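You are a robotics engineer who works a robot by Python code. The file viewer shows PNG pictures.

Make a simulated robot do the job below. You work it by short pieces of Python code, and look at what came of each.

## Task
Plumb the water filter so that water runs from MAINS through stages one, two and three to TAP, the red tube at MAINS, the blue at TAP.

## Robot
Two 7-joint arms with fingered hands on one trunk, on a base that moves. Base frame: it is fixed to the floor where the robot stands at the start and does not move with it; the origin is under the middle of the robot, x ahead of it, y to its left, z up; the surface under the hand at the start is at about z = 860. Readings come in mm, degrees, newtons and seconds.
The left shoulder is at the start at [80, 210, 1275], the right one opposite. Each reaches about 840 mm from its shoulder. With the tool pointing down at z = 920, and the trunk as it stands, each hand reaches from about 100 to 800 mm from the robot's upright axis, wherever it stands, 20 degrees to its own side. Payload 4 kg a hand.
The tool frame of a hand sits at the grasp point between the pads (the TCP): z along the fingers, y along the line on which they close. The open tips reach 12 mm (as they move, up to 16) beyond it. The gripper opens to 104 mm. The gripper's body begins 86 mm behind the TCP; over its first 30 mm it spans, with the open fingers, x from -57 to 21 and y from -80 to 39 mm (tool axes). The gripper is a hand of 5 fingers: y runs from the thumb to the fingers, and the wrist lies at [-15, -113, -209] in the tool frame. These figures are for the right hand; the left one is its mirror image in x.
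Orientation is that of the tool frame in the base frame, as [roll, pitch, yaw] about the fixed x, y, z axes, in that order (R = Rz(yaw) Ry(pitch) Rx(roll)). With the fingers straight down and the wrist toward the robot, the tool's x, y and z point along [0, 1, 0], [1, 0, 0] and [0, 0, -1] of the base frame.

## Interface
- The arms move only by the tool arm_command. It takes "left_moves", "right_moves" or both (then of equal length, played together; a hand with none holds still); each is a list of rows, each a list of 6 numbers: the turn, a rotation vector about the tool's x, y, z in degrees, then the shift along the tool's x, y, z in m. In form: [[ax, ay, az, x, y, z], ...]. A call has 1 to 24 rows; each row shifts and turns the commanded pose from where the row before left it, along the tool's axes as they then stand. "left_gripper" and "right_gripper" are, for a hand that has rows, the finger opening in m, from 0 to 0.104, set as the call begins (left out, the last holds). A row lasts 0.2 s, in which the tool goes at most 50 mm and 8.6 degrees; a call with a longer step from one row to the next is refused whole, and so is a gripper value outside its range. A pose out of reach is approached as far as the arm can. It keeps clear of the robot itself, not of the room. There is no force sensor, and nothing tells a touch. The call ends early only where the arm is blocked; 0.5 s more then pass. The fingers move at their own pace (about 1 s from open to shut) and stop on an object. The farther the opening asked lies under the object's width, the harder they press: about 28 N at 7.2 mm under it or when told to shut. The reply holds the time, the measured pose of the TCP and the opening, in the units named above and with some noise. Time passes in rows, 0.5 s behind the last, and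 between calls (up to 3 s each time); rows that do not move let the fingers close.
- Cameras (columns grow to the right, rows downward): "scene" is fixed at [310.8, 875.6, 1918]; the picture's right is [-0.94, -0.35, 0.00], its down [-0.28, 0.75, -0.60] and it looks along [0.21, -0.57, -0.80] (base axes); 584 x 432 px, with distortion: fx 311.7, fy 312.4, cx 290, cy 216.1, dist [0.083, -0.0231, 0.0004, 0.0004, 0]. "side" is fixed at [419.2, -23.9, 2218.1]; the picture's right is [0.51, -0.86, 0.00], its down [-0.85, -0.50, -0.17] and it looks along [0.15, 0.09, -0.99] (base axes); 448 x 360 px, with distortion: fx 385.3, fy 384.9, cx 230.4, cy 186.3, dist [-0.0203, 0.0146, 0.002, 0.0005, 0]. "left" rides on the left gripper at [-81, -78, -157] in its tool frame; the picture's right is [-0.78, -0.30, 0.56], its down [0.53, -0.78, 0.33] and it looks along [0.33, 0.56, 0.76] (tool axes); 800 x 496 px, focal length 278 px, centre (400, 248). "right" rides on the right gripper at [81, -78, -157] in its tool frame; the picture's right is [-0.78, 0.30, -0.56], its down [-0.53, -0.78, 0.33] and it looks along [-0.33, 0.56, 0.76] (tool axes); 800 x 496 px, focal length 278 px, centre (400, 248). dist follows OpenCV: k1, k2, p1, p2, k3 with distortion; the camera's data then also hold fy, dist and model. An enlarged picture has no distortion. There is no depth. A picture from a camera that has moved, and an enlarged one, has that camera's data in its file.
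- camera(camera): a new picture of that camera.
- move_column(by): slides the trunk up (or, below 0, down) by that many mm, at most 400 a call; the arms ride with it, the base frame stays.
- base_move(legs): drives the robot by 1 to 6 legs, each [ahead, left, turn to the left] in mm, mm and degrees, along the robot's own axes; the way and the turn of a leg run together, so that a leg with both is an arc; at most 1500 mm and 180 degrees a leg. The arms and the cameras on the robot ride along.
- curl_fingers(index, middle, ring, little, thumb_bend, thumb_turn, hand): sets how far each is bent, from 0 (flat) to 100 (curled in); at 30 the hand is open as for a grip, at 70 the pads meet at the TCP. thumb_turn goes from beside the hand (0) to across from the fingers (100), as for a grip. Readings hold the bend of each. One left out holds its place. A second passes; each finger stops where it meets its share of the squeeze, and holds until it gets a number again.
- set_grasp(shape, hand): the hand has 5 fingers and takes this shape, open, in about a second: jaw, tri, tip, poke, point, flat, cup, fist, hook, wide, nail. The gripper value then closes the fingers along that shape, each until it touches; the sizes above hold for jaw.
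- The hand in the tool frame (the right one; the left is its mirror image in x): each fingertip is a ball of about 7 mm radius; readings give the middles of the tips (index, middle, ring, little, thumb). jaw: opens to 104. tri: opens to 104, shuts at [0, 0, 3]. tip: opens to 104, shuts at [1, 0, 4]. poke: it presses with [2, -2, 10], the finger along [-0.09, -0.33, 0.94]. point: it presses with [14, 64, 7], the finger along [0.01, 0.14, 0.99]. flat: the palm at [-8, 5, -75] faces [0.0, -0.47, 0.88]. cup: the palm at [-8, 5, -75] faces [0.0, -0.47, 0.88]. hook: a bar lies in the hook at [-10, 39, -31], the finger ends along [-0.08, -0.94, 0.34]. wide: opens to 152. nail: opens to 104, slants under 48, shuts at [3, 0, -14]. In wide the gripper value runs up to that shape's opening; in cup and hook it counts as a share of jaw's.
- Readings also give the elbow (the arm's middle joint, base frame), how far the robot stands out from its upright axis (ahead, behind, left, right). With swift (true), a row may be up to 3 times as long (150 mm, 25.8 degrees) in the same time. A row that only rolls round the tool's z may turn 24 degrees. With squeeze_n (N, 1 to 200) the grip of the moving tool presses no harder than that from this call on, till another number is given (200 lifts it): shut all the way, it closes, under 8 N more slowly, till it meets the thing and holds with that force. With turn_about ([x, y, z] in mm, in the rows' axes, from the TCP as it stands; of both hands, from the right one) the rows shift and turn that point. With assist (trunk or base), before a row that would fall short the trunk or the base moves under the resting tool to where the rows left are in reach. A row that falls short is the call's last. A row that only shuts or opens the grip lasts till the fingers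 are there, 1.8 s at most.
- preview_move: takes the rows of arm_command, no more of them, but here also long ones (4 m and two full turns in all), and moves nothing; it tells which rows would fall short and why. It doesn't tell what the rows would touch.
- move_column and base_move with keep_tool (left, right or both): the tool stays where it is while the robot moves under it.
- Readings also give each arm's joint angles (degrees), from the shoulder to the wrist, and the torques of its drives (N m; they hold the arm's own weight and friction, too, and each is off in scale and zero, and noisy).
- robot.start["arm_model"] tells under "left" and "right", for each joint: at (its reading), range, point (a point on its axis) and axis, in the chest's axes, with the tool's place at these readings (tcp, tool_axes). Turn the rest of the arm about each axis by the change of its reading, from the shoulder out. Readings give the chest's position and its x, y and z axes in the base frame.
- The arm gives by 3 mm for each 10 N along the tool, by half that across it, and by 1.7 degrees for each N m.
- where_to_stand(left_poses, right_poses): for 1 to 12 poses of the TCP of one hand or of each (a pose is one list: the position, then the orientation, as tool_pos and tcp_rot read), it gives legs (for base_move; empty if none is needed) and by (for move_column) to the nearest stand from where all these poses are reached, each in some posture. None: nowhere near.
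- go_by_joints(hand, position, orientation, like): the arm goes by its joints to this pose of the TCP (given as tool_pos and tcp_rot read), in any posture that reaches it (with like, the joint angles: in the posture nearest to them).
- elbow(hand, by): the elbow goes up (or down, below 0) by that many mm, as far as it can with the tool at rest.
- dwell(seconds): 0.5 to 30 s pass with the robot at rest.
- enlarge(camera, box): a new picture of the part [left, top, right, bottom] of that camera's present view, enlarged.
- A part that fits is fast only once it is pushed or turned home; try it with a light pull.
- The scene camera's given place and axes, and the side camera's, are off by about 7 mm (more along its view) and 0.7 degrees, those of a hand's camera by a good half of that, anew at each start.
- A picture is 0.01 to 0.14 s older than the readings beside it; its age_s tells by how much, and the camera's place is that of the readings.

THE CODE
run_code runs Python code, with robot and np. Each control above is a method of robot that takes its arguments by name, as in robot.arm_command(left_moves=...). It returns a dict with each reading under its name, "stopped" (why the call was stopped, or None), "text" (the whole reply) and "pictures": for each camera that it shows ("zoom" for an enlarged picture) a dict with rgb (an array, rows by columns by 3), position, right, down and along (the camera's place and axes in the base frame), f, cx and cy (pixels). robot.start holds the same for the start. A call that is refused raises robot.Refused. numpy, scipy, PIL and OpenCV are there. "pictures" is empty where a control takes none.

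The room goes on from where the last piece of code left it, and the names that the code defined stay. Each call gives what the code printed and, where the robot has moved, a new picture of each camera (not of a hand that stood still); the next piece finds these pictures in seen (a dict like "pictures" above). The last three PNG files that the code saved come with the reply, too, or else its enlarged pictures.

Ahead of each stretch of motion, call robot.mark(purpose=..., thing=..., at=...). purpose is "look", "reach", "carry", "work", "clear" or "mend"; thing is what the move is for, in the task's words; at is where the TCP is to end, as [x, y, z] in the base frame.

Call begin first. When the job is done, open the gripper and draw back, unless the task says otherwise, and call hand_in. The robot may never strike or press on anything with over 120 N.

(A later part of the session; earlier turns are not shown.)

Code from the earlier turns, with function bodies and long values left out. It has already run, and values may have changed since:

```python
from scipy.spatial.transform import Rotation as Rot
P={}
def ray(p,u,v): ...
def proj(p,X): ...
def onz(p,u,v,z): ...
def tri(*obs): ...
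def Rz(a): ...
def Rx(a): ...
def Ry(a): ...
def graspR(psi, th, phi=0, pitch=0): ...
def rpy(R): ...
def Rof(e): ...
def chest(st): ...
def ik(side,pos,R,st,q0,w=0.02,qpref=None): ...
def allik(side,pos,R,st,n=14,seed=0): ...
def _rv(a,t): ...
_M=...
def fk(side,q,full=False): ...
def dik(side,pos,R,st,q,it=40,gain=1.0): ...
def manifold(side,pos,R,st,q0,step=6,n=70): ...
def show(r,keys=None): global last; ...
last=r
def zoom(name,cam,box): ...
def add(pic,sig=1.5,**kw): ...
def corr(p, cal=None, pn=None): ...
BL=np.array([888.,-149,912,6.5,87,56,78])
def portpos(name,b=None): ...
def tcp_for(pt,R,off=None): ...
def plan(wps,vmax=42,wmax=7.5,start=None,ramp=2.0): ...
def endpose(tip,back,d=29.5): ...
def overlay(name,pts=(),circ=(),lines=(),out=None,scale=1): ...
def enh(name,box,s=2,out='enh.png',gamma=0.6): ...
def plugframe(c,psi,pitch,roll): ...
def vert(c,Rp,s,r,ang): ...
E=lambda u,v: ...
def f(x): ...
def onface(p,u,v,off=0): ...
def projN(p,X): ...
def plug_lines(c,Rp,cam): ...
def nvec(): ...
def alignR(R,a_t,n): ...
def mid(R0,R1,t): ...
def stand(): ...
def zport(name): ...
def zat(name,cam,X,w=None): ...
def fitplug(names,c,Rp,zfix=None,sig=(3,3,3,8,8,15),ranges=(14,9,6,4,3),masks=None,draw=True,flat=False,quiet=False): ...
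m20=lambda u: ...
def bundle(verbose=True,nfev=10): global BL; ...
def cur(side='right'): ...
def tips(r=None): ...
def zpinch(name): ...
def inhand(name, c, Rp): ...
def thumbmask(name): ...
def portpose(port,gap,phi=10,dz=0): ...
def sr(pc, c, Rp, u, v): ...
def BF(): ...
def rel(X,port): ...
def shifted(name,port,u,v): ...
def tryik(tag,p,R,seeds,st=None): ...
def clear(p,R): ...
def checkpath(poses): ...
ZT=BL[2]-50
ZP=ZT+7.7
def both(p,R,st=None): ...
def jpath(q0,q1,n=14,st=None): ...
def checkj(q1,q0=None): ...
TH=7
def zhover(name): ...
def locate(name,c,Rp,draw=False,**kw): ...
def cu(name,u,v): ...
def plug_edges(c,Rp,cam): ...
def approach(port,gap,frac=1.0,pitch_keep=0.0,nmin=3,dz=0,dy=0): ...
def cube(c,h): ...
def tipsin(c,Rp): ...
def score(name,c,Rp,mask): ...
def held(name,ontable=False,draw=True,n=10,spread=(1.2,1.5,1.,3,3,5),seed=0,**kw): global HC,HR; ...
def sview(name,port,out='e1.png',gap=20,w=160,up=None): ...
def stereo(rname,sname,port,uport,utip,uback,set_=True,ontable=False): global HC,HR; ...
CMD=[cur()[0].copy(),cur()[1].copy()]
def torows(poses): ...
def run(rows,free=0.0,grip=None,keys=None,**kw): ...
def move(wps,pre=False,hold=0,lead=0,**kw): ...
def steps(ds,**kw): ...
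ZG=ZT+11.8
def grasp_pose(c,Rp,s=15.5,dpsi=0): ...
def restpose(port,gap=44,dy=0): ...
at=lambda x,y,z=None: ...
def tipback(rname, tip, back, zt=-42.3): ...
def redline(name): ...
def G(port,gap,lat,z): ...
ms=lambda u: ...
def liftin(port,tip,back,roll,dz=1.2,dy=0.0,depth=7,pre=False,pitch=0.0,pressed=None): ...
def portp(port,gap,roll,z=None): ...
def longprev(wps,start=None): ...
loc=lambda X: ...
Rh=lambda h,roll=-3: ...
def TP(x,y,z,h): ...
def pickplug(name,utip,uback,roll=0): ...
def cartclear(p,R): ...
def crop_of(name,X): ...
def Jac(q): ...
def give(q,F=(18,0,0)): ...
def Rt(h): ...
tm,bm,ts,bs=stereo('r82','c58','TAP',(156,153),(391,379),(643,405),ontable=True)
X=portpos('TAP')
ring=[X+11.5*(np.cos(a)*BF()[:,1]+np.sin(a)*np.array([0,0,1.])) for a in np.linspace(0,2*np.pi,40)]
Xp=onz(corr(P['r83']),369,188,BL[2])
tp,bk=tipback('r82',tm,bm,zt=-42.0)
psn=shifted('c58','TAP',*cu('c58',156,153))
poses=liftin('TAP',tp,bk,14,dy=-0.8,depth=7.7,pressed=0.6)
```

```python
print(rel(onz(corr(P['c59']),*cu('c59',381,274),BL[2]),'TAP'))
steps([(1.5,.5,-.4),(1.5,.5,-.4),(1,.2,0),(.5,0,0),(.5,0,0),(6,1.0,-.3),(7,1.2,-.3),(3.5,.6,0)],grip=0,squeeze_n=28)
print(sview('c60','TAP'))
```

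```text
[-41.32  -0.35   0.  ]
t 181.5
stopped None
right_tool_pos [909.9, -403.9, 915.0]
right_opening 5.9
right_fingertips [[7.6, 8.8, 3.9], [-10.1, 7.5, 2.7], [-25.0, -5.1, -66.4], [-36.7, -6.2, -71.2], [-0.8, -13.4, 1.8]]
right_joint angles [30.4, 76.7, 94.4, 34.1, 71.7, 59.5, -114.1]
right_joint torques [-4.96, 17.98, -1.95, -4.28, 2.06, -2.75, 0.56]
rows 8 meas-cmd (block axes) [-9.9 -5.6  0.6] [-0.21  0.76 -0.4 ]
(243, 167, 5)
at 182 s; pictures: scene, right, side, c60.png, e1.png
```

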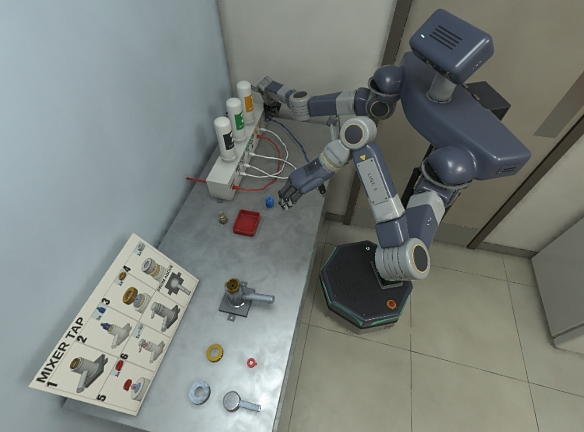

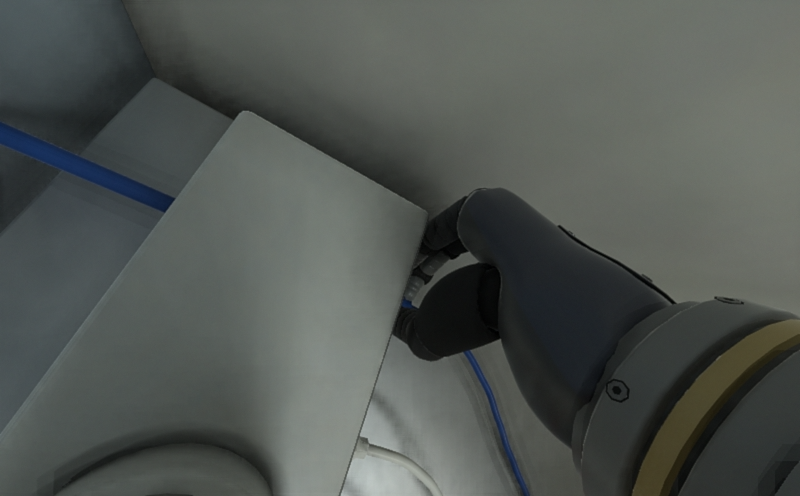

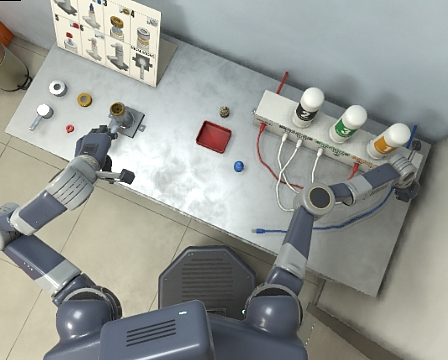

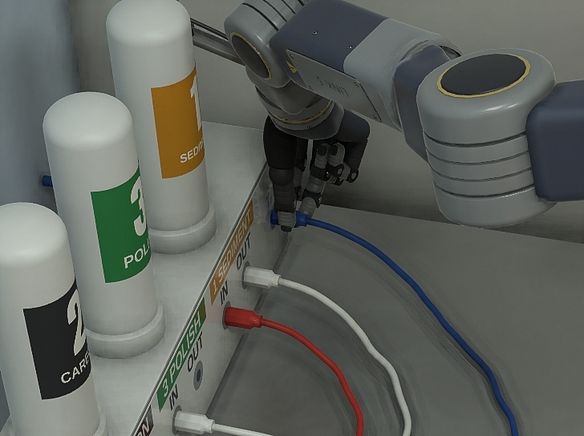

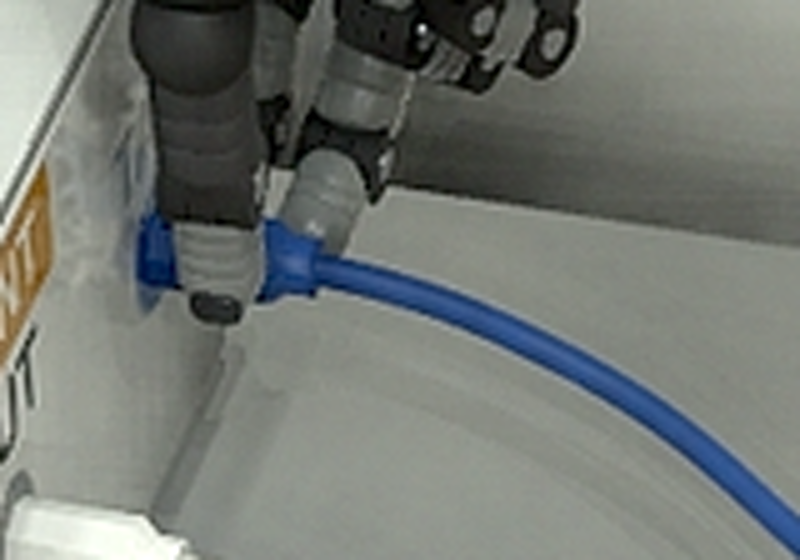

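```python
print(rel(onz(corr(P['c60']),*cu('c60',319,268),BL[2]),'TAP'))
steps([(-6,-2.2,.3),(-5,-2,.2),(-4.5,-1.2,0)])
print(sview('c61','TAP'))
zoom('s20','side',[225,200,300,260])
zoom('s21','side',[240,130,420,275])
```

```text
[-30.14   0.52   0.  ]
t 182.4
stopped None
right_tool_pos [906.3, -404.1, 915.6]
right_opening 5.9
right_fingertips [[7.6, 9.1, 3.9], [-8.8, 8.2, 2.8], [-25.0, -5.1, -66.4], [-36.7, -6.2, -71.2], [0.3, -13.6, 2.7]]
right_joint angles [28.5, 77.2, 95.7, 39.0, 73.5, 57.3, -117.9]
right_joint torques [-0.01, 12.93, -1.57, 0.9, -0.17, -0.19, 0.01]
rows 3 meas-cmd (block axes) [2.  0.  0.7] [-0.11 -0.16  0.22]
(243, 167, 5)
at 182 s; pictures: scene, left, side, e1.png, s20.png, s21.png
```

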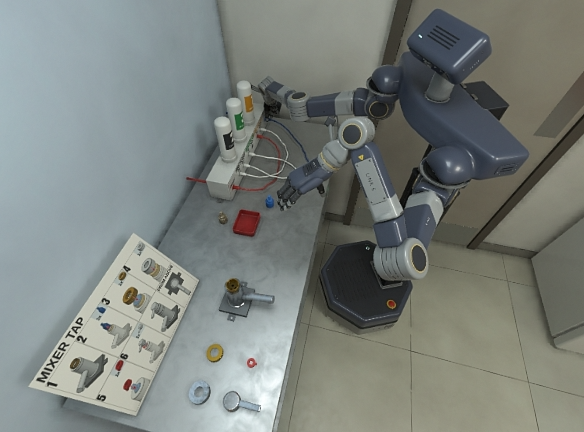

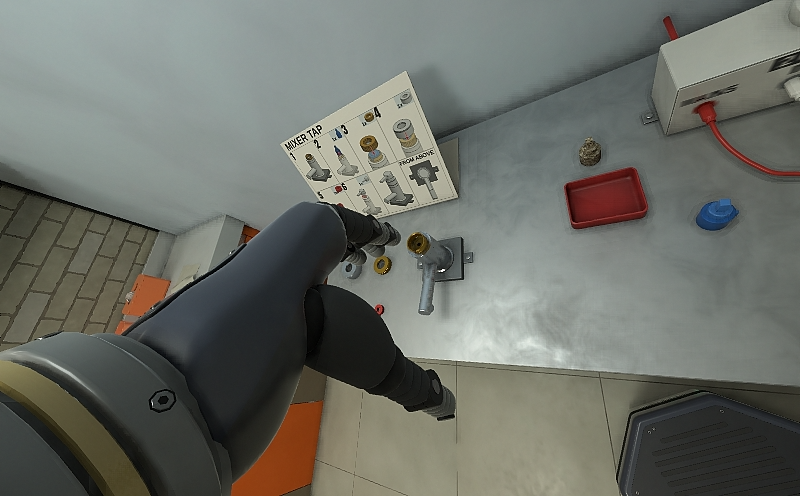

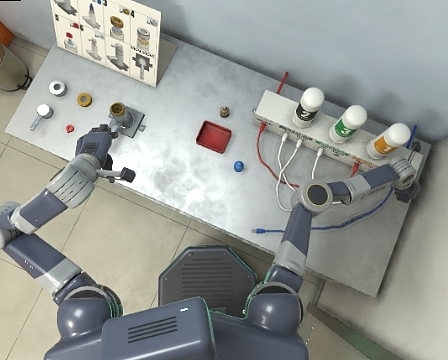

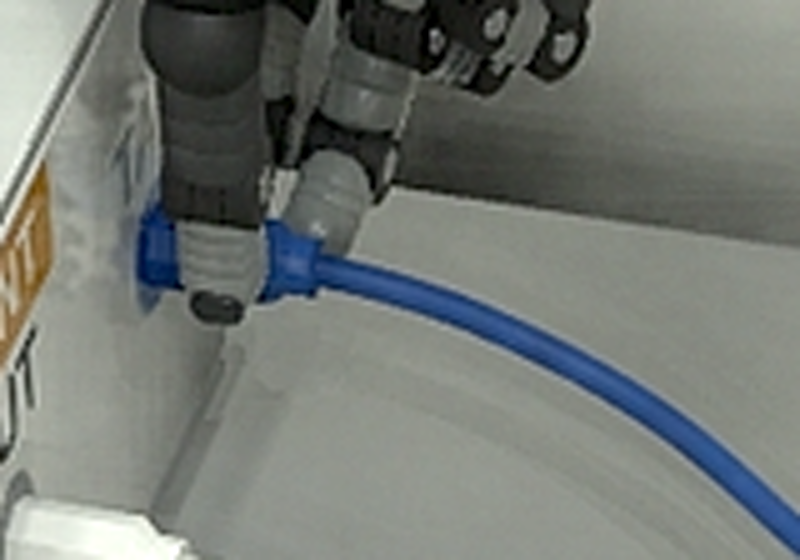

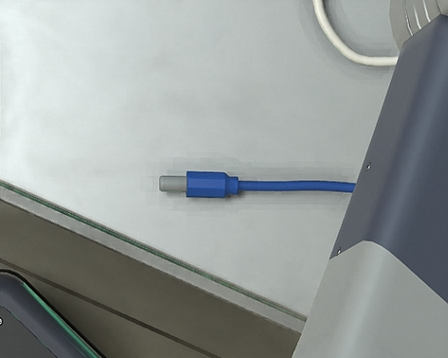

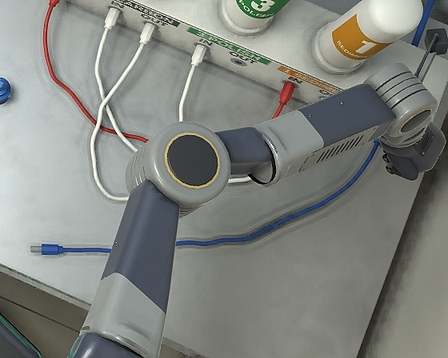

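```python
ps=corr(P['s20']); bt_=onz(ps,160,184,ZP); bb_=onz(ps,239,186,ZP)
a=bt_-bb_; psi=np.degrees(np.arctan2(a[1],a[0])); print(bt_,bb_,np.linalg.norm(a),psi); a/=np.linalg.norm(a)
cB,RB=plugframe((bt_+bb_)/2+a*(45.75/2-15.7),psi,0,0)
pg,Rg=grasp_pose(cB,RB,15.8); print(pg)
n=nvec(); p0,R0=cur(); ph=pg+[0,0,35]
wps=[(p0-n*8+[0,0,18],R0),(p0-n*65+[0,0,55],R0),(np.array([690,-250,975.]),mid(R0,Rg,.5)),(np.array([580,-120,945.]),mid(R0,Rg,.87)),(ph,Rg)]
poses=move(wps,pre=True,lead=2,wmax=8.3,vmax=46); checkpath(poses)
carry=[(pg,Rg),(at(575,-95),Rh(85)),(at(620,-160),Rh(50)),(G('3OUT',215,-15,ZT+30),Rh(22)),(G('3OUT',140,0,ZT+34),Rh(9)),portp('3OUT',27,-3,ZG),portp('3OUT',0,-4),portp('3OUT',-28,-4)]
longprev(wps+carry)
for q0 in ([-84,55,135,122,-2,-53,-48],[-64,-4,22,116,155,81,-129],[-30,40,60,120,-40,-90,-30],[20,60,20,110,-60,-90,-30],[40,90,-20,130,100,90,-130]):
    q,err,el,mg=dik('right',pg,Rg,stand(),q0,gain=.3); print(q.round(0),round(err,1),el.round(0),round(mg))
```

```text
[521.44 -58.23 867.48] [544.14 -98.69 867.48] 46.39550539667605 119.28585694206146
[537.05 -86.38 871.58]
21 rows; right hand would fall short: row 12, 13, 14, 15, 16, 17, 18, 19, 20 (row 12: joint 5, 7 at its end (1 is at the shoulder); short by 21.0 mm and 6.0 degrees; another posture of the arm reaches the last pose; with assist the robot looks for a place from which the rows are in reach)
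clearance [np.float64(9.7), np.float64(12.3), np.float64(29.7), np.float64(50.0), np.float64(65.1), np.float64(76.1), np.float64(94.5), np.float64(118.4), np.float64(145.7), np.float64(163.4), np.float64(176.0), np.float64(190.7), np.float64(205.4), np.float64(220.2), np.float64(235.7), np.float64(251.4), np.float64(265.4), np.float64(277.4), np.float64(287.6), np.float64(291.4)] (np.float64(9.7), ('block', 8))
right hand would fall short: row 3, 4, 5, 6, 7, 8 (row 3: joint 5, 7 at its end (1 is at the shoulder); short by 31.0 mm and 9.0 degrees; another posture of the arm reaches the last pose; with assist the robot looks for a place from which the rows are in reach)
[-63.  59. 147. 129.  15. -85. -97.] 46.2 [ 318.   82. 1134.] 0
[-72. -66.  27. 129. 164.  42. -99.] 26.1 [ 415. -456. 1169.] 0
[-64.  59. 147. 129.  16. -85. -97.] 46.6 [ 315.   81. 1133.] 0
[-10. -44.  19. 128.  22. -47.  -4.] 0.0 [ 184. -325. 1072.] 19
[  26.  -62. -147.    2.  -62.  115. -172.] 1241.3 [  97. -220. 1121.] 0
at 182 s; pictures: scene, side
```

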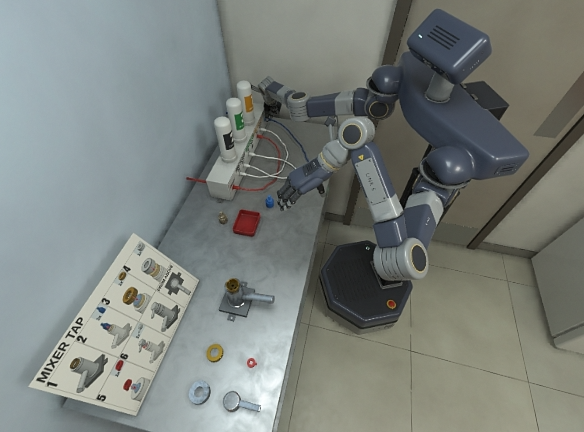

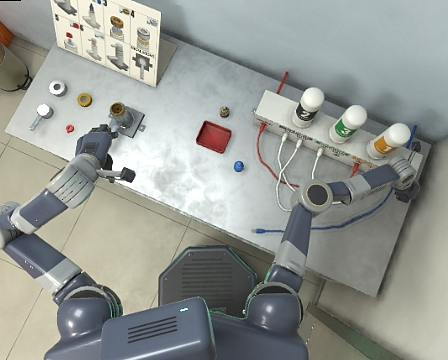

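```python
def okrows(wl):
    rows=torows([(CMD[0],CMD[1])]+list(wl)); t=robot.preview_move(right_moves=rows)['text'].split('\n')[0]; return t
ret=[(p0-n*8+[0,0,18],R0),(p0-n*65+[0,0,55],R0)]
import itertools,time
t0=time.time(); res=[]
for m,f in itertools.product([(690,-250,975),(720,-150,975),(700,-50,975),(640,-330,975),(760,-300,950),(620,-180,1060),(680,-200,920)],(.15,.5,.9)):
    w=ret+[(np.array(m,float),mid(R0,Rg,f)),(ph,Rg),(pg,Rg)]
    t=okrows(w); res.append((m,f,t)); print(m,f,t[:150])
print(time.time()-t0)
q1,err,el,mg=dik('right',pg+[0,0,70],Rg,stand(),[-10,-44,19,128,22,-47,-4],gain=.3); print(q1.round(0),err,el,mg)
q0_,err,el,mg=dik('right',*ret[1],stand(),last['right_joint angles'],gain=.1); print(q0_.round(0))
checkj(q1,q0_)
```

```text
(690, -250, 975) 0.15 right hand would fall short: row 4, 5 (row 4: joint 5, 7 at its end (1 is at the shoulder); short by 134.0 mm and 58.0 degrees; another posture of the
(690, -250, 975) 0.5 right hand would fall short: row 3, 4, 5 (row 3: joint 5, 7 at its end (1 is at the shoulder); short by 31.0 mm and 9.0 degrees; another posture of th
(690, -250, 975) 0.9 right hand would fall short: row 3, 4, 5 (row 3: joint 5, 7 at its end (1 is at the shoulder); short by 125.0 mm and 60.0 degrees; another posture of 
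(720, -150, 975) 0.15 right hand would fall short: row 4, 5 (row 4: joint 5, 7 at its end (1 is at the shoulder); short by 89.0 mm and 44.0 degrees; another posture of the 
(720, -150, 975) 0.5 right hand would fall short: row 4, 5 (row 4: joint 5, 7 at its end (1 is at the shoulder); short by 163.0 mm and 47.0 degrees; another posture of the
(720, -150, 975) 0.9 right hand would fall short: row 3, 4, 5 (row 3: joint 5, 7 at its end (1 is at the shoulder); short by 144.0 mm and 53.0 degrees; another posture of 
(700, -50, 975) 0.15 right hand would fall short: row 4, 5 (row 4: joint 1, 7 at its end (1 is at the shoulder); short by 71.0 mm and 38.0 degrees; another posture of the 
(700, -50, 975) 0.5 right hand would fall short: row 4, 5 (row 4: joint 1, 5, 7 at its end (1 is at the shoulder); short by 95.0 mm and 32.0 degrees; another posture of t
(700, -50, 975) 0.9 right hand would fall short: row 3, 4, 5 (row 3: joint 5, 7 at its end (1 is at the shoulder); short by 157.0 mm and 44.0 degrees; another posture of 
(640, -330, 975) 0.15 right hand would fall short: row 4, 5 (row 4: joint 5, 7 at its end (1 is at the shoulder); short by 204.0 mm and 76.0 degrees; another posture of the
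(640, -330, 975) 0.5 right hand would fall short: row 3, 4, 5 (row 3: joint 5, 7 at its end (1 is at the shoulder); short by 73.0 mm and 20.0 degrees; another posture of t
(640, -330, 975) 0.9 right hand would fall short: row 3, 4, 5 (row 3: joint 5, 7 at its end (1 is at the shoulder); short by 134.0 mm and 65.0 degrees; another posture of 
(760, -300, 950) 0.15 right hand would fall short: row 4, 5 (row 4: joint 5, 7 at its end (1 is at the shoulder); short by 197.0 mm and 63.0 degrees; another posture of the
(760, -300, 950) 0.5 right hand would fall short: row 3, 4, 5 (row 3: joint 5, 7 at its end (1 is at the shoulder); short by 26.0 mm and 11.0 degrees; another posture of t
(760, -300, 950) 0.9 right hand would fall short: row 3, 4, 5 (row 3: joint 5, 7 at its end (1 is at the shoulder); short by 78.0 mm and 60.0 degrees; another posture of t
(620, -180, 1060) 0.15 right hand would fall short: row 4, 5 (row 4: the arm would meet the robot's body; short by 120.0 mm and 60.0 degrees; another posture of the arm reac
(620, -180, 1060) 0.5 right hand would fall short: row 3, 4, 5 (row 3: joint 6, 7 at its end (1 is at the shoulder); short by 33.0 mm and 6.0 degrees; another posture of th
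(620, -180, 1060) 0.9 right hand would fall short: row 3, 4, 5 (row 3: joint 5, 7 at its end (1 is at the shoulder); short by 179.0 mm and 58.0 degrees; another posture of 
(680, -200, 920) 0.15 right hand would fall short: row 4, 5 (row 4: joint 5, 7 at its end (1 is at the shoulder); short by 95.0 mm and 53.0 degrees; another posture of the 
(680, -200, 920) 0.5 right hand would fall short: row 3, 4, 5 (row 3: joint 5, 7 at its end (1 is at the shoulder); short by 7.0 mm and 2.0 degrees; another posture of the
(680, -200, 920) 0.9 right hand would fall short: row 3, 4, 5 (row 3: joint 5, 7 at its end (1 is at the shoulder); short by 149.0 mm and 59.0 degrees; another posture of 
17.92167854309082
[ -5. -39.  22. 141.  25. -64.  -6.] 6.7533006461203225e-12 [ 185.08 -297.95 1054.08] 6.3894631679178815
[  19.   84.   98.   65.   79.   57. -137.]
  tcp [ 842. -412.  971.] el [ 639.  -94. 1244.] (np.float64(51.2), ('can', 0))
  tcp [ 798. -487.  971.] el [ 626.  -87. 1194.] (np.float64(10.0), ('wall', 8))
  tcp [ 769. -543. 1004.] el [ 606.  -83. 1145.] (np.float64(-27.6), ('wall', 8))
  tcp [ 760. -571. 1056.] el [ 578.  -84. 1101.] (np.float64(-39.7), ('wall', 8))
  tcp [ 770. -567. 1112.] el [ 544.  -89. 1062.] (np.float64(-30.2), ('wall', 11))
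  tcp [ 793. -532. 1156.] el [ 505.  -98. 1029.] (np.float64(2.3), ('wall', 11))
  tcp [ 819. -471. 1180.] el [ 462. -113. 1003.] (np.float64(51.4), ('wall', 10))
  tcp [ 837. -393. 1178.] el [ 417. -131.  985.] (np.float64(115.4), ('wall', 10))
  tcp [ 837. -309. 1153.] el [ 371. -154.  976.] (np.float64(116.4), ('can', 8))
  tcp [ 815. -231. 1110.] el [ 327. -179.  975.] (np.float64(125.0), ('can', 8))
  tcp [ 770. -165. 1059.] el [ 285. -208.  983.] (np.float64(142.6), ('can', 11))
  tcp [ 704. -119. 1008.] el [ 246. -238.  999.] (np.float64(187.6), ('block', 11))
  tcp [624. -93. 967.] el [ 213. -268. 1023.] (np.float64(231.1), ('block', 11))
  tcp [537. -86. 942.] el [ 185. -298. 1054.] (np.float64(295.0), ('block', 9))
at 182 s; pictures: scene, side
```

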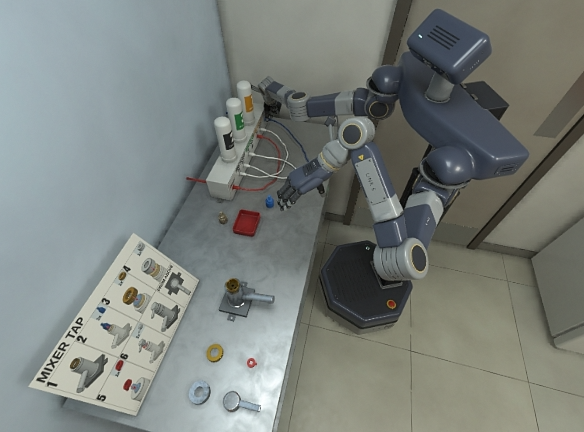

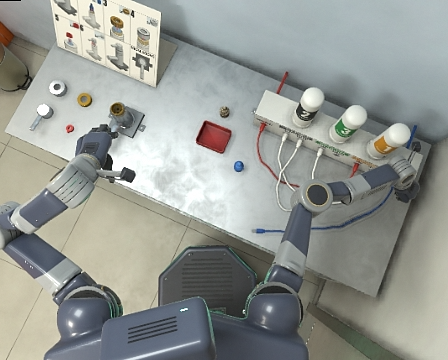

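```python
cS,CS=stand(); rg=_M['right'][5]
def FKb(q):
    a,b,pts,axs=fk('right',np.array(q,float),True); return CS@a+cS,CS@b,CS@pts[3]+cS
# self-motion family at the grasp on the q6<0 side
q=np.array([-10,-44,19,128,22,-47,-4.]); fam=[]
for sgn in (1,-1):
    q,_,_,_=dik('right',pg,Rg,stand(),[-10,-44,19,128,22,-47,-4],gain=.3); prev=None
    for k in range(40):
        a,b,pts,axs=fk('right',q,True); J=np.vstack([np.cross(axs,a-pts).T/250,axs.T]); v=np.linalg.svd(J)[2][-1]
        v=v*(np.sign(v@prev) if prev is not None else sgn); prev=v
        q,err,el,mg=dik('right',pg,Rg,stand(),q+v*12,it=6,gain=0)
        if err>1 or mg<1: break
        fam.append(q.copy())
        if k%2==0: print(sgn,q.round(0),el.round(0),round(mg))
```

```text
1 [-12. -44.  20. 128.  22. -46.  -2.] [ 188. -332. 1074.] 19
1 [-27. -49.  24. 128.  16. -42.  14.] [ 224. -381. 1091.] 17
1 [-41. -54.  27. 128.   8. -40.  32.] [ 269. -420. 1112.] 12
1 [-53. -59.  28. 128.  -0. -39.  50.] [ 319. -446. 1136.] 7
1 [-64. -65.  28. 128.  -9. -40.  68.] [ 374. -459. 1162.] 1
-1 [  4. -41.  13. 128.  25. -51. -16.] [ 163. -276. 1061.] 19
-1 [ 22. -39.   5. 128.  28. -56. -29.] [ 150. -215. 1055.] 19
-1 [ 40. -39.  -4. 128.  28. -61. -41.] [ 150. -153. 1055.] 19
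-1 [ 59. -41. -12. 128.  28. -67. -52.] [ 162.  -91. 1060.] 19
-1 [ 77. -44. -19. 128.  26. -72. -64.] [ 190.  -30. 1073.] 19
-1 [ 94. -49. -25. 128.  22. -78. -77.] [ 233.   26. 1093.] 13
at 182 s; pictures: none, as the robot has not moved
```

```python
from scipy.optimize import least_squares
from scipy.sparse import lil_matrix
def optpath(qa,qb,goal,N=12,wq=1.0,init=None):
    Q0=np.linspace(qa,qb,N+1)[1:] if init is None else init
    cache={}
    def F(q):
        k=q.tobytes()
        if k not in cache: cache[k]=FKb(q)
        return cache[k]
    def res(x):
        Q=np.vstack([qa,x.reshape(N,7)]); Fk=[F(q) for q in Q]; r=[]
        for i in range(N):
            (a,A,_),(b,B,el)=Fk[i],Fk[i+1]; q=Q[i+1]
            r.append(np.r_[(b-a)/45,np.degrees(Rot.from_matrix(A.T@B).as_rotvec())/8,(q-Q[i])/14*wq,np.maximum(0,14-np.minimum(q-rg[:,0],rg[:,1]-q))/3,max(0,(905 if i>N-3 else 950)-b[2])/4,max(0,b[0]-850)/5,max(0,-420-b[1])/5])
        b,B,_=Fk[-1]; r.append(np.r_[(b-goal[0])*2,np.degrees(Rot.from_matrix(B.T@goal[1]).as_rotvec())*5])
        return np.concatenate(r)
    m=23; Sp=lil_matrix((m*N+6,7*N),dtype=int)
    for i in range(N): Sp[m*i:m*i+m,max(0,7*i-7):7*i+7]=1
    Sp[m*N:,7*N-7:]=1
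    s=least_squares(res,Q0.ravel(),jac_sparsity=Sp,max_nfev=150,tr_solver='lsmr')
    return np.vstack([qa,s.x.reshape(N,7)]),s.cost
qa=q0_.copy()
qb,err,el,mg=dik('right',ph,Rg,stand(),[-27,-49,24,128,16,-42,14],gain=.1); print(qb.round(0))
t0=time.time()
Q,cost=optpath(qa,qb,(ph,Rg)); print(cost,time.time()-t0)
for q in Q:
    p,R,el=FKb(q); print(q.round(0),p.round(0),Rot.from_matrix(R@graspR(0,TH,0).T).as_euler('ZYX',degrees=True).round(0),el.round(0),clear(p,R)[0])
print(okrows(ret+[FKb(q)[:2] for q in Q[1:]]+[(pg,Rg)]))
```

```text
[-24. -48.  27. 135.  20. -50.  10.]
41.074873679713214 22.17311692237854
[  19.   84.   98.   65.   79.   57. -137.] [ 842. -412.  971.] [ 2.  1. 11.] [ 639.  -94. 1244.] 51.2
[   8.   78.  100.   71.   73.   41. -129.] [ 850. -403.  958.] [ 6. -2. -4.] [ 615.  -45. 1218.] 18.4
[  -1.   71.  102.   77.   66.   26. -118.] [ 850. -395.  950.] [ 13.  -4. -18.] [ 581.  -10. 1181.] 46.6
[  -8.   62.  103.   81.   58.   11. -105.] [ 850. -391.  950.] [ 23.  -5. -31.] [ 544.    6. 1137.] 69.6
[-13.  50. 103.  85.  50.  -2. -91.] [ 850. -388.  950.] [ 36.  -5. -40.] [ 504.   -3. 1086.] 71.5
[-15.  37.  98.  88.  44. -15. -75.] [ 850. -381.  950.] [ 50.  -2. -44.] [ 463.  -36. 1036.] 72.1
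[-14.  22.  90.  92.  40. -27. -60.] [ 840. -367.  950.] [ 64.   1. -42.] [416. -86. 997.] 78.7
[-12.   8.  79.  98.  39. -37. -46.] [ 816. -337.  950.] [ 76.   4. -37.] [ 365. -142.  977.] 94.0
[ -8.  -5.  67. 107.  38. -44. -35.] [ 779. -294.  951.] [ 86.   6. -31.] [ 314. -190.  977.] 120.5
[ -6. -16.  55. 117.  37. -49. -25.] [ 730. -242.  950.] [ 95.   7. -24.] [ 268. -226.  990.] 156.0
[ -3. -26.  44. 126.  34. -54. -18.] [ 672. -186.  950.] [103.   6. -18.] [ 228. -253. 1011.] 197.3
[ -3. -34.  31. 131.  30. -55. -13.] [ 608. -134.  926.] [111.   4. -10.] [ 196. -277. 1037.] 243.7
[ -3. -42.  18. 135.  24. -56.  -8.] [537. -86. 907.] [119.  -0.  -3.] [ 175. -299. 1063.] 291.4
right hand would fall short: row 14, 15 (row 14: joint 3 at its end (1 is at the shoulder); short by 6.0 mm and 1.0 degrees; another posture of the arm reaches the last pose; with assist the robot looks for a place from which the rows are in reach)
at 182 s; pictures: scene, side
```

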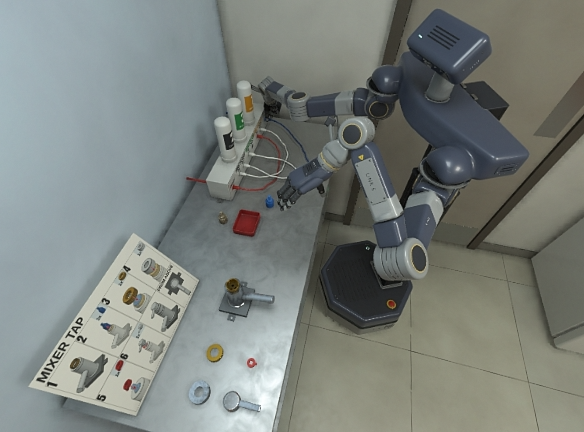

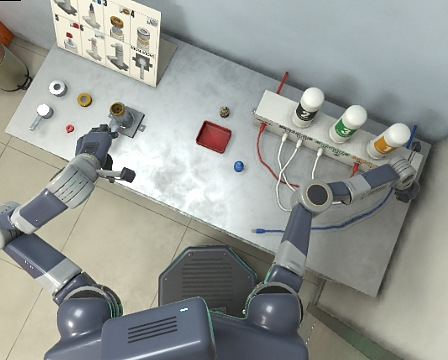

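```python
def Re(h,pt,ro): return Rot.from_euler('ZYX',[h,pt,ro],degrees=True).as_matrix()@graspR(0,TH,0)
rs=np.random.RandomState(1); found=[]
t0=time.time()
for i in range(70):
    xb=rs.uniform(720,830); yb=rs.uniform(-400,-220); zb=rs.uniform(945,1010); hb=rs.uniform(20,55); rb=rs.uniform(-55,-20); pb=rs.uniform(-10,10)
    f=rs.uniform(.25,.6); C=np.array([xb,yb,zb])*(1-f)+ph*f+[rs.uniform(-20,50),rs.uniform(-30,60),rs.uniform(0,40)]; hc=rs.uniform(75,115); rc=rs.uniform(-40,-8); pc_=rs.uniform(-10,10)
    w=ret+[(np.array([xb,yb,zb]),Re(hb,pb,rb)),(C,Re(hc,pc_,rc)),(ph,Rg),(pg,Rg),(pg,Rz(12)@Rg)]
    t=okrows(w)
    print(i,np.round([xb,yb,zb,hb,pb,rb]),C.round(0),np.round([hc,pc_,rc]),t[28:125] if 'short' in t else t)
    found.append((w,t))
print(time.time()-t0)
```

```text
at its end (1 is at the shoulder); short by 27.0 mm and 5.0 degrees;
25 [ 772. -373.  985.   39.   -7.  -32.] [ 647. -209.  976.] [ 76.   7. -30.]  row 5, 6, 7 (row 5: joint 2, 5 at its end (1 is at the shoulder); short by 46.0 mm and 13.0 degr
26 [ 813. -303. 1001.   53.    7.  -26.] [ 760. -208.  999.] [107.   5. -39.]  row 5, 6, 7 (row 5: joint 3 at its end (1 is at the shoulder); short by 8.0 mm and 1.0 degrees; 
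27 [ 800. -353.  962.   42.    6.  -43.] [ 728. -186.  951.] [ 81.   1. -11.]  row 5, 6, 7 (row 5: joint 3 at its end (1 is at the shoulder); short by 5.0 mm and 1.0 degrees; 
28 [ 827. -285. 1010.   39.   -7.  -37.] [ 700. -226. 1001.] [ 76.   7. -28.]  row 5, 6, 7 (row 5: joint 3 at its end (1 is at the shoulder); short by 11.0 mm and 2.0 degrees;
29 [ 796. -276.  957.   35.   10.  -35.] [ 710. -221.  971.] [ 93.   0. -38.]  row 5, 6, 7 (row 5: joint 3 at its end (1 is at the shoulder); short by 20.0 mm and 4.0 degrees;
30 [ 743. -256.  964.   21.    7.  -34.] [ 697. -175.  964.] [113.  -9. -14.]  row 5, 6, 7 (row 5: joint 3 at its end (1 is at the shoulder); short by 4.0 mm and 0.0 degrees; 
31 [ 798. -316. 1007.   28.   -8.  -46.] [ 681. -197.  999.] [103.  -3. -15.]  row 5, 6, 7 (row 5: joint 3 at its end (1 is at the shoulder); short by 4.0 mm and 0.0 degrees; 
32 [ 813. -323.  999.   42.   -8.  -50.] [ 727. -251.  980.] [ 76.  -2. -16.]  row 5, 6, 7 (row 5: joint 3 at its end (1 is at the shoulder); short by 7.0 mm and 1.0 degrees; 
33 [ 802. -319.  974.   37.    6.  -38.] [ 742. -254.  979.] [ 80. -10. -20.]  row 5, 6, 7 (row 5: joint 3 at its end (1 is at the shoulder); short by 5.0 mm and 1.0 degrees; 
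34 [ 779. -399. 1007.   52.    8.  -27.] [ 697. -318. 1002.] [111.   4.  -8.]  row 4, 5, 6, 7 (row 4: joint 5, 7 at its end (1 is at the shoulder); short by 115.0 mm and 62.0 
35 [ 800. -236.  971.   29.   -8.  -49.] [ 650. -162.  969.] [87. -5. -9.]  row 5, 6, 7 (row 5: joint 3 at its end (1 is at the shoulder); short by 7.0 mm and 1.0 degrees; 
36 [ 779. -343. 1004.   33.    0.  -40.] [ 621. -160.  983.] [ 76.  -3. -23.]  row 5, 6, 7 (row 5: joint 2, 5 at its end (1 is at the shoulder); short by 35.0 mm and 13.0 degr
37 [ 815. -299.  990.   36.   -4.  -33.] [ 765. -247.  989.] [112.  -5. -26.]  row 5, 6, 7 (row 5: joint 3 at its end (1 is at the shoulder); short by 4.0 mm and 0.0 degrees; 
38 [ 761. -232. 1006.   50.   -5.  -23.] [ 694. -193.  985.] [ 99.   6. -27.]  row 5, 6, 7 (row 5: joint 3 at its end (1 is at the shoulder); short by 7.0 mm and 1.0 degrees; 
39 [ 740. -274.  961.   40.   -9.  -43.] [ 700. -197.  964.] [ 82.  10. -22.]  row 5, 6, 7 (row 5: joint 3 at its end (1 is at the shoulder); short by 10.0 mm and 2.0 degrees;
40 [ 810. -293. 1008.   52.   -9.  -34.] [ 717. -224.  995.] [114.   9. -35.]  row 5, 6, 7 (row 5: joint 3 at its end (1 is at the shoulder); short by 8.0 mm and 1.0 degrees; 
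41 [ 804. -252.  986.   43.  -10.  -38.] [ 719. -154.  975.] [ 93. -10. -36.]  row 5, 6, 7 (row 5: joint 3 at its end (1 is at the shoulder); short by 11.0 mm and 2.0 degrees;
42 [ 803. -342. 1009.   28.    0.  -43.] [ 679. -230.  969.] [ 95.   5. -18.]  row 5, 6, 7 (row 5: joint 3 at its end (1 is at the shoulder); short by 7.0 mm and 1.0 degrees; 
43 [ 734. -396.  979.   48.    3.  -55.] [ 649. -192.  969.] [ 75.   7. -24.]  row 5, 6, 7 (row 5: joint 2, 5 at its end (1 is at the shoulder); short by 44.0 mm and 14.0 degr
44 [ 811. -283.  989.   40.    1.  -45.] [ 683. -141.  957.] [105.   5. -31.]  row 5, 6, 7 (row 5: joint 3 at its end (1 is at the shoulder); short by 9.0 mm and 2.0 degrees; 
45 [ 767. -255.  968.   27.   -4.  -28.] [ 683. -179.  945.] [ 83.  -2. -35.]  row 5, 6, 7 (row 5: joint 2, 5 at its end (1 is at the shoulder); short by 38.0 mm and 11.0 degr
46 [ 723. -380.  989.   48.   -5.  -52.] [ 707. -251.  984.] [ 87.  -1. -13.]  row 5, 6, 7 (row 5: joint 3 at its end (1 is at the shoulder); short by 7.0 mm and 1.0 degrees; 
47 [ 822. -273.  976.   24.   -7.  -21.] [ 740. -207.  960.] [104.   3. -34.]  row 5, 6, 7 (row 5: joint 3 at its end (1 is at the shoulder); short by 6.0 mm and 1.0 degrees; 
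48 [ 803. -362.  984.   46.    2.  -33.] [ 740. -210.  974.] [106.   7. -38.]  row 5, 6, 7 (row 5: joint 3 at its end (1 is at the shoulder); short by 10.0 mm and 1.0 degrees;
49 [ 741. -329.  965.   23.   -3.  -23.] [ 667. -241.  948.] [ 78.  -5. -24.]  row 5, 6, 7 (row 5: joint 3 at its end (1 is at the shoulder); short by 55.0 mm and 13.0 degrees
50 [ 759. -381.  996.   24.   -6.  -21.] [ 642. -207.  963.] [ 96.  -7. -16.]  row 5, 6, 7 (row 5: joint 3 at its end (1 is at the shoulder); short by 7.0 mm and 1.0 degrees; 
51 [ 781. -361.  994.   45.    7.  -49.] [ 758. -270.  988.] [105.  10. -17.]  row 5, 6, 7 (row 5: joint 3 at its end (1 is at the shoulder); short by 4.0 mm and 0.0 degrees; 
52 [ 751. -399. 1006.   50.    0.  -29.] [ 679. -240.  987.] [105.  -2. -20.]  row 3, 4, 5, 6, 7 (row 3: joint 5, 7 at its end (1 is at the shoulder); short by 13.0 mm and 8.0
53 [ 797. -399.  995.   51.   -8.  -47.] [ 713. -248.  988.] [ 86.  -4. -36.]  row 5, 6, 7 (row 5: joint 3 at its end (1 is at the shoulder); short by 12.0 mm and 2.0 degrees;
54 [ 788. -342.  975.   36.   -1.  -26.] [ 722. -257.  968.] [ 88.   8. -20.]  row 5, 6, 7 (row 5: joint 3 at its end (1 is at the shoulder); short by 7.0 mm and 1.0 degrees; 
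55 [ 769. -259.  975.   43.   -1.  -50.] [ 660. -122.  956.] [ 95.  -9. -13.]  row 5, 6, 7 (row 5: joint 3 at its end (1 is at the shoulder); short by 6.0 mm and 1.0 degrees; 
56 [ 783. -230.  979.   27.   -5.  -25.] [ 679. -104.  968.] [109.  10. -40.]  row 5, 6, 7 (row 5: joint 2, 5 at its end (1 is at the shoulder); short by 39.0 mm and 11.0 degr
57 [ 729. -342. 1006.   20.    7.  -26.] [ 649. -197.  985.] [ 80.   8. -10.]  row 5, 6, 7 (row 5: joint 3 at its end (1 is at the shoulder); short by 7.0 mm and 1.0 degrees; 
58 [ 774. -246.  972.   44.    0.  -41.] [ 747. -199.  956.] [ 81.   4. -40.]  row 5, 6, 7 (row 5: joint 3 at its end (1 is at the shoulder); short by 25.0 mm and 5.0 degrees;
59 [ 782. -257.  978.   48.    6.  -31.] [ 711. -204.  963.] [ 82.  -5. -27.]  row 5, 6, 7 (row 5: joint 3 at its end (1 is at the shoulder); short by 13.0 mm and 3.0 degrees;
60 [ 765. -224.  966.   54.   -2.  -33.] [ 663. -156.  965.] [ 92.  -3. -29.]  row 5, 6, 7 (row 5: joint 3 at its end (1 is at the shoulder); short by 53.0 mm and 13.0 degrees
61 [ 797. -352.  998.   30.   -0.  -36.] [ 696. -219.  971.] [111.   8. -26.]  row 5, 6, 7 (row 5: joint 3 at its end (1 is at the shoulder); short by 5.0 mm and 1.0 degrees; 
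62 [ 751. -290.  989.   28.   -2.  -55.] [ 631. -132.  948.] [ 89.   4. -35.]  row 5, 6, 7 (row 5: joint 2, 5 at its end (1 is at the shoulder); short by 18.0 mm and 8.0 degre
63 [ 797. -276.  961.   44.   -2.  -47.] [ 703. -229.  966.] [103.   3. -20.]  row 5, 6, 7 (row 5: joint 3 at its end (1 is at the shoulder); short by 5.0 mm and 0.0 degrees; 
64 [ 739. -373.  978.   51.   -1.  -49.] [ 673. -274.  963.] [ 85.   6. -13.]  row 5, 6, 7 (row 5: joint 3 at its end (1 is at the shoulder); short by 5.0 mm and 1.0 degrees; 
65 [ 767. -291.  954.   38.    7.  -45.] [ 680. -210.  950.] [114.   3. -10.]  row 5, 6, 7 (row 5: joint 3 at its end (1 is at the shoulder); short by 3.0 mm and 0.0 degrees; 
66 [ 737. -285.  982.   36.    2.  -40.] [ 660. -154.  978.] [78. -9. -8.]  row 5, 6, 7 (row 5: joint 3 at its end (1 is at the shoulder); short by 7.0 mm and 1.0 degrees; 
67 [ 742. -324.  952.   42.   -4.  -53.] [ 716. -229.  955.] [ 83.  -3. -16.]  row 5, 6, 7 (row 5: joint 3 at its end (1 is at the shoulder); short by 8.0 mm and 1.0 degrees; 
68 [ 807. -312.  979.   21.   -3.  -32.] [ 729. -233.  974.] [114.   5. -28.]  row 5, 6, 7 (row 5: joint 3 at its end (1 is at the shoulder); short by 6.0 mm and 1.0 degrees; 
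69 [ 781. -240.  968.   29.   -9.  -23.] [ 658. -147.  972.] [ 77.  -9. -23.]  row 5, 6, 7 (row 5: joint 2, 5 at its end (1 is at the shoulder); short by 40.0 mm and 14.0 degr
83.441082239151
at 182 s; pictures: scene, side
```

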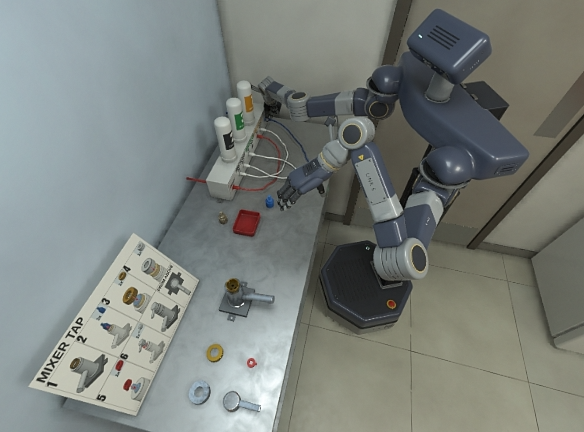

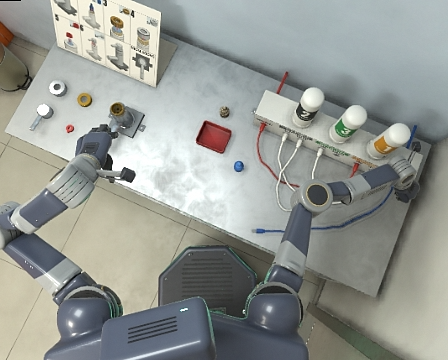

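```python
ph2=pg+[0,0,62]
famh=[]
for q in fam:
    qq,err,el,mg=dik('right',ph2,Rg,stand(),q,gain=0,it=15)
    if err<.5 and mg>7: famh.append(qq)
print(len(famh))
def jstats(qa,qb):
    L=jpath(qa,qb,n=21); ps=np.array([x[0] for x in L]); d=ps[-1]-ps[0]; t=np.clip((ps-ps[0])@d/(d@d),0,1)
    dev=np.linalg.norm(ps-ps[0]-t[:,None]*d,axis=1).max(); ln=np.linalg.norm(np.diff(ps,axis=0),axis=1).sum()
    rot=sum(np.degrees(Rot.from_matrix(a[1].T@b[1]).magnitude()) for a,b in zip(L[:-1],L[1:]))
    return round(dev),round(ln),round(rot),round(ps[:,2].min()),min(clear(x[0],x[1])[0] for x in L),round(min(x[2][2] for x in L))
for tgt in ([(800,-370,975,15,0,-15)],[(790,-340,975,30,0,-33)],[(790,-340,975,30,0,-33),(760,-290,975,62,0,-33)],[(790,-340,975,30,0,-33),(700,-220,965,95,0,-20)]):
    wl=[ret[1]]+[(np.array(t[:3],float),Re(*t[3:])) for t in tgt]
    _,poses=plan(wl[1:],start=wl[0],vmax=10,wmax=2); q=q0_.copy()
    for p,R in poses: q,err,el,mg=dik('right',p,R,stand(),q,it=3,gain=0)
    best=sorted([(jstats(q,qb)[1],jstats(q,qb),tuple(qb.round(0))) for qb in famh])[:2]
    print(tgt[-1],q.round(0),el.round(0)); [print('   ',b[1],np.array(b[2])) for b in best]
```

```text
16
(800, -370, 975, 15, 0, -15) [ -10.   71.   99.   91.   86.   32. -142.] [ 552.   24. 1182.]
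    (270, 908, 196, 934, np.float64(89.1), 975) [-44. -57.  36. 139.  16. -50.  32.]
    (268, 911, 195, 934, np.float64(84.1), 975) [-37. -53.  34. 139.  18. -52.  23.]
(790, -340, 975, 30, 0, -33) [ -27.   61.  110.  100.   96.    9. -147.] [ 474.   57. 1136.]
    (273, 839, 170, 934, np.float64(125.0), 975) [-44. -57.  36. 139.  16. -50.  32.]
    (272, 840, 169, 934, np.float64(125.0), 975) [-37. -53.  34. 139.  18. -52.  23.]
(760, -290, 975, 62, 0, -33) [ -93.   13.  144.  116.  164.   36. -172.] [ 296. -121.  986.]
    (291, 823, 186, 934, np.float64(154.2), 975) [ 68. -40. -20. 139.  22. -81. -49.]
    (288, 824, 188, 932, np.float64(154.2), 975) [ 77. -42. -25. 139.  20. -83. -55.]
(700, -220, 965, 95, 0, -20) [-107.   17.  147.  131.  164.   51. -172.] [ 265. -120.  994.]
    (318, 889, 207, 934, np.float64(186.8), 975) [ 68. -40. -20. 139.  22. -81. -49.]
    (320, 890, 205, 934, np.float64(186.2), 975) [ 59. -38. -15. 139.  23. -78. -44.]
at 182 s; pictures: none, as the robot has not moved
```

```python
for dpsi in (-4,-7,-10,-13):
    pgx,Rgx=grasp_pose(cB,RB,15.8,dpsi=dpsi); phx=pgx+[0,0,35]
    for B_,C_ in (((775,-300,962,32,0,-33),(680,-200,950,88,0,-14)),((743,-256,964,21,5,-30),(680,-175,955,100,-3,-12))):
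        w=ret+[(np.array(B_[:3],float),Re(*B_[3:])),(np.array(C_[:3],float),Re(*C_[3:])),(phx,Rgx),(pgx,Rgx),(pgx-[10,0,0],Rz(3)@Rgx)]
        print(dpsi,okrows(w)[:130])
    print('   ',[np.round(x) for x in dik('right',pgx,Rgx,stand(),[-84,55,135,122,-2,-53,-48],gain=.3)],[np.round(x) for x in dik('right',phx,Rgx,stand(),[-84,55,135,122,-2,-53,-48],gain=.3)])
```

```text
-4 right hand would fall short: row 5, 6, 7 (row 5: joint 3 at its end (1 is at the shoulder); short by 22.0 mm and 3.0 degrees; anot
-4 right hand would fall short: row 5, 6, 7 (row 5: joint 3 at its end (1 is at the shoulder); short by 14.0 mm and 1.0 degrees; anot
    [array([-67.,  60., 147., 129.,  18., -80., -93.]), np.float64(65.0), array([ 301.,   83., 1140.]), np.float64(0.0)] [array([-65.,  62., 147., 135.,  13., -84., -91.]), np.float64(24.0), array([ 307.,   89., 1151.]), np.float64(0.0)]
-7 right hand would fall short: row 5, 6, 7 (row 5: joint 3 at its end (1 is at the shoulder); short by 31.0 mm and 4.0 degrees; anot
-7 right hand would fall short: row 5, 6, 7 (row 5: joint 3 at its end (1 is at the shoulder); short by 21.0 mm and 2.0 degrees; anot
    [array([-70.,  61., 147., 130.,  19., -76., -90.]), np.float64(78.0), array([ 287.,   82., 1145.]), np.float64(0.0)] [array([-68.,  64., 147., 136.,  15., -80., -88.]), np.float64(36.0), array([ 295.,   89., 1157.]), np.float64(0.0)]
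-10 right hand would fall short: row 5, 6, 7 (row 5: joint 3 at its end (1 is at the shoulder); short by 38.0 mm and 5.0 degrees; anot
-10 right hand would fall short: row 5, 6, 7 (row 5: joint 3 at its end (1 is at the shoulder); short by 27.0 mm and 2.0 degrees; anot
    [array([-73.,  62., 147., 130.,  21., -72., -87.]), np.float64(89.0), array([ 270.,   79., 1149.]), np.float64(0.0)] [array([-71.,  65., 147., 136.,  16., -76., -85.]), np.float64(47.0), array([ 280.,   88., 1162.]), np.float64(0.0)]
-13 right hand would fall short: row 5, 6, 7 (row 5: joint 3 at its end (1 is at the shoulder); short by 44.0 mm and 5.0 degrees; anot
-13 right hand would fall short: row 5, 6, 7 (row 5: joint 3 at its end (1 is at the shoulder); short by 32.0 mm and 2.0 degrees; anot
    [array([-77.,  63., 147., 131.,  22., -68., -83.]), np.float64(99.0), array([ 254.,   75., 1153.]), np.float64(0.0)] [array([-74.,  66., 147., 137.,  17., -72., -82.]), np.float64(56.0), array([ 264.,   85., 1167.]), np.float64(0.0)]
at 182 s; pictures: scene, side
```

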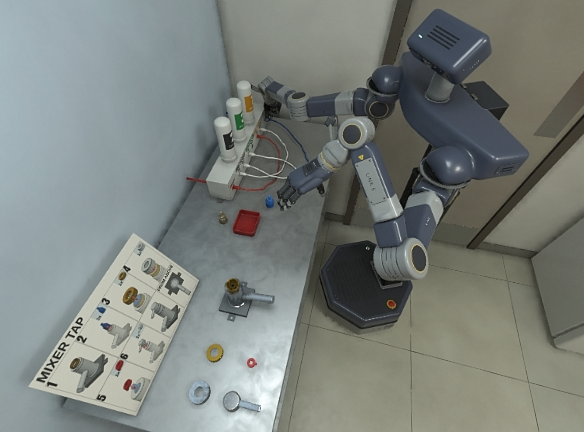

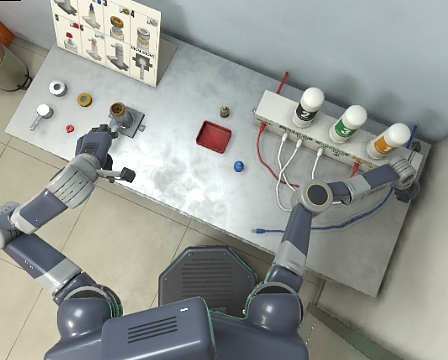

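```python
def family(p,R,seed,step=10):
    out=[]
    for sgn in (1,-1):
        q,err,_,_=dik('right',p,R,stand(),seed,gain=.1); prev=None; L=[]
        for k in range(60):
            a,b,pts,axs=fk('right',q,True); J=np.vstack([np.cross(axs,a-pts).T/250,axs.T]); v=np.linalg.svd(J)[2][-1]
            v=v*(np.sign(v@prev) if prev is not None else sgn); prev=v
            q,err,el,mg=dik('right',p,R,stand(),q+v*step,it=5,gain=0)
            if err>1 or mg<1: break
            L.append((q.copy(),el,mg))
        out=L[::-1] if sgn==1 else out+L
    return out
for t in ((700,-220,965,95,0,-20),(720,-200,960,100,0,-8),(640,-130,945,112,0,-5)):
    p_,R_=np.array(t[:3],float),Re(*t[3:]); print(t)
    for q,el,mg in family(p_,R_,[-55,50,125,110,10,-45,-55])[::3]:
        b=sorted([(jstats(q,qb)[1],jstats(q,qb),tuple(qb.round(0))) for qb in famh[::2]])[0]
        print('  ',q.round(0),el.round(0),round(mg),b[1][:4],np.array(b[2]))
```

```text
(700, -220, 965, 95, 0, -20)
   [-77.  12. 143. 123.  34. -73. -39.] [ 315. -111.  985.] 4 (80, 343, 57, 934) [ 13. -37.  11. 139.  26. -67. -18.]
   [-55.  18. 126. 123.  31. -77. -46.] [342. -76. 994.] 21 (69, 330, 55, 934) [ 13. -37.  11. 139.  26. -67. -18.]
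   [-31.  37. 116. 123.  22. -86. -65.] [ 419.   -7. 1039.] 24 (75, 364, 54, 934) [-30. -49.  32. 139.  21. -54.  15.]
   [-19.  53. 118. 123.  12. -92. -83.] [ 492.   22. 1103.] 23 (79, 419, 65, 934) [-44. -57.  36. 139.  16. -50.  32.]
   [  -9.   70.  123.  123.    1.  -94. -102.] [ 558.   17. 1181.] 21 (109, 518, 84, 934) [-44. -57.  36. 139.  16. -50.  32.]
   [   3.   85.  131.  123.  -11.  -93. -120.] [ 607.  -22. 1260.] 16 (159, 663, 110, 934) [-44. -57.  36. 139.  16. -50.  32.]
   [  16.   97.  141.  123.  -21.  -88. -138.] [ 633.  -88. 1329.] 6 (241, 848, 138, 930) [-30. -49.  32. 139.  21. -54.  15.]
(720, -200, 960, 100, 0, -8)
   [100.   7. -52. 117.  28. -81. -17.] [ 348. -211.  976.] 7 (19, 222, 21, 934) [ 86. -45. -29. 139.  19. -85. -62.]
   [ 80.   5. -30. 117.  27. -82. -19.] [ 352. -196.  975.] 27 (19, 221, 20, 931) [ 68. -40. -20. 139.  22. -81. -49.]
   [ 59.   5.  -8. 117.  26. -83. -21.] [ 356. -186.  974.] 30 (19, 221, 20, 927) [ 50. -36. -10. 139.  24. -76. -38.]
   [ 39.   5.  13. 117.  25. -84. -23.] [ 359. -177.  974.] 30 (19, 221, 20, 926) [ 32. -36.   1. 139.  25. -72. -28.]
   [ 18.   6.  35. 117.  24. -85. -24.] [ 363. -167.  975.] 30 (17, 220, 22, 928) [ 13. -37.  11. 139.  26. -67. -18.]
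   [ -2.   8.  57. 117.  22. -86. -28.] [ 370. -150.  976.] 29 (13, 219, 25, 932) [-13. -42.  25. 139.  24. -59.   0.]
   [-17.  16.  78. 117.  17. -89. -36.] [ 389. -108.  986.] 26 (16, 223, 33, 934) [-30. -49.  32. 139.  21. -54.  15.]
   [-21.  39.  95. 117.   3. -93. -58.] [ 451.  -19. 1042.] 22 (41, 298, 54, 934) [-44. -57.  36. 139.  16. -50.  32.]
   [-17.  57. 103. 117.  -9. -92. -76.] [ 505.   23. 1114.] 23 (69, 399, 73, 934) [-44. -57.  36. 139.  16. -50.  32.]
   [-11.  74. 112. 117. -21. -87. -94.] [ 554.   30. 1201.] 28 (118, 529, 97, 934) [-44. -57.  36. 139.  16. -50.  32.]
   [  -2.   91.  123.  117.  -30.  -79. -111.] [ 592.    1. 1290.] 24 (175, 692, 125, 934) [-44. -57.  36. 139.  16. -50.  32.]
   [  10.  105.  136.  117.  -37.  -69. -127.] [ 612.  -59. 1366.] 11 (261, 890, 154, 928) [-30. -49.  32. 139.  21. -54.  15.]
(640, -130, 945, 112, 0, -5)
   [-91.  14. 140. 128.  23. -88. -34.] [ 295. -117.  987.] 7 (101, 313, 53, 934) [ 13. -37.  11. 139.  26. -67. -18.]
   [-70.  21. 124. 128.  18. -91. -43.] [312. -71. 998.] 19 (102, 307, 50, 934) [-13. -42.  25. 139.  24. -59.   0.]
   [-48.  40. 116. 128.   6. -96. -65.] [ 368.   18. 1050.] 19 (122, 370, 61, 934) [-30. -49.  32. 139.  21. -54.  15.]
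   [-37.  57. 118. 128.  -5. -96. -83.] [ 427.   64. 1117.] 19 (156, 461, 78, 934) [-30. -49.  32. 139.  21. -54.  15.]
   [ -26.   73.  123.  128.  -16.  -92. -102.] [ 490.   75. 1198.] 19 (201, 583, 100, 934) [-30. -49.  32. 139.  21. -54.  15.]
   [ -15.   89.  130.  128.  -25.  -85. -120.] [ 547.   49. 1281.] 17 (253, 736, 127, 934) [-30. -49.  32. 139.  21. -54.  15.]
   [  -1.  102.  141.  128.  -32.  -76. -137.] [ 588.  -11. 1353.] 6 (312, 916, 159, 923) [-30. -49.  32. 139.  21. -54.  15.]
at 182 s; pictures: none, as the robot has not moved
```

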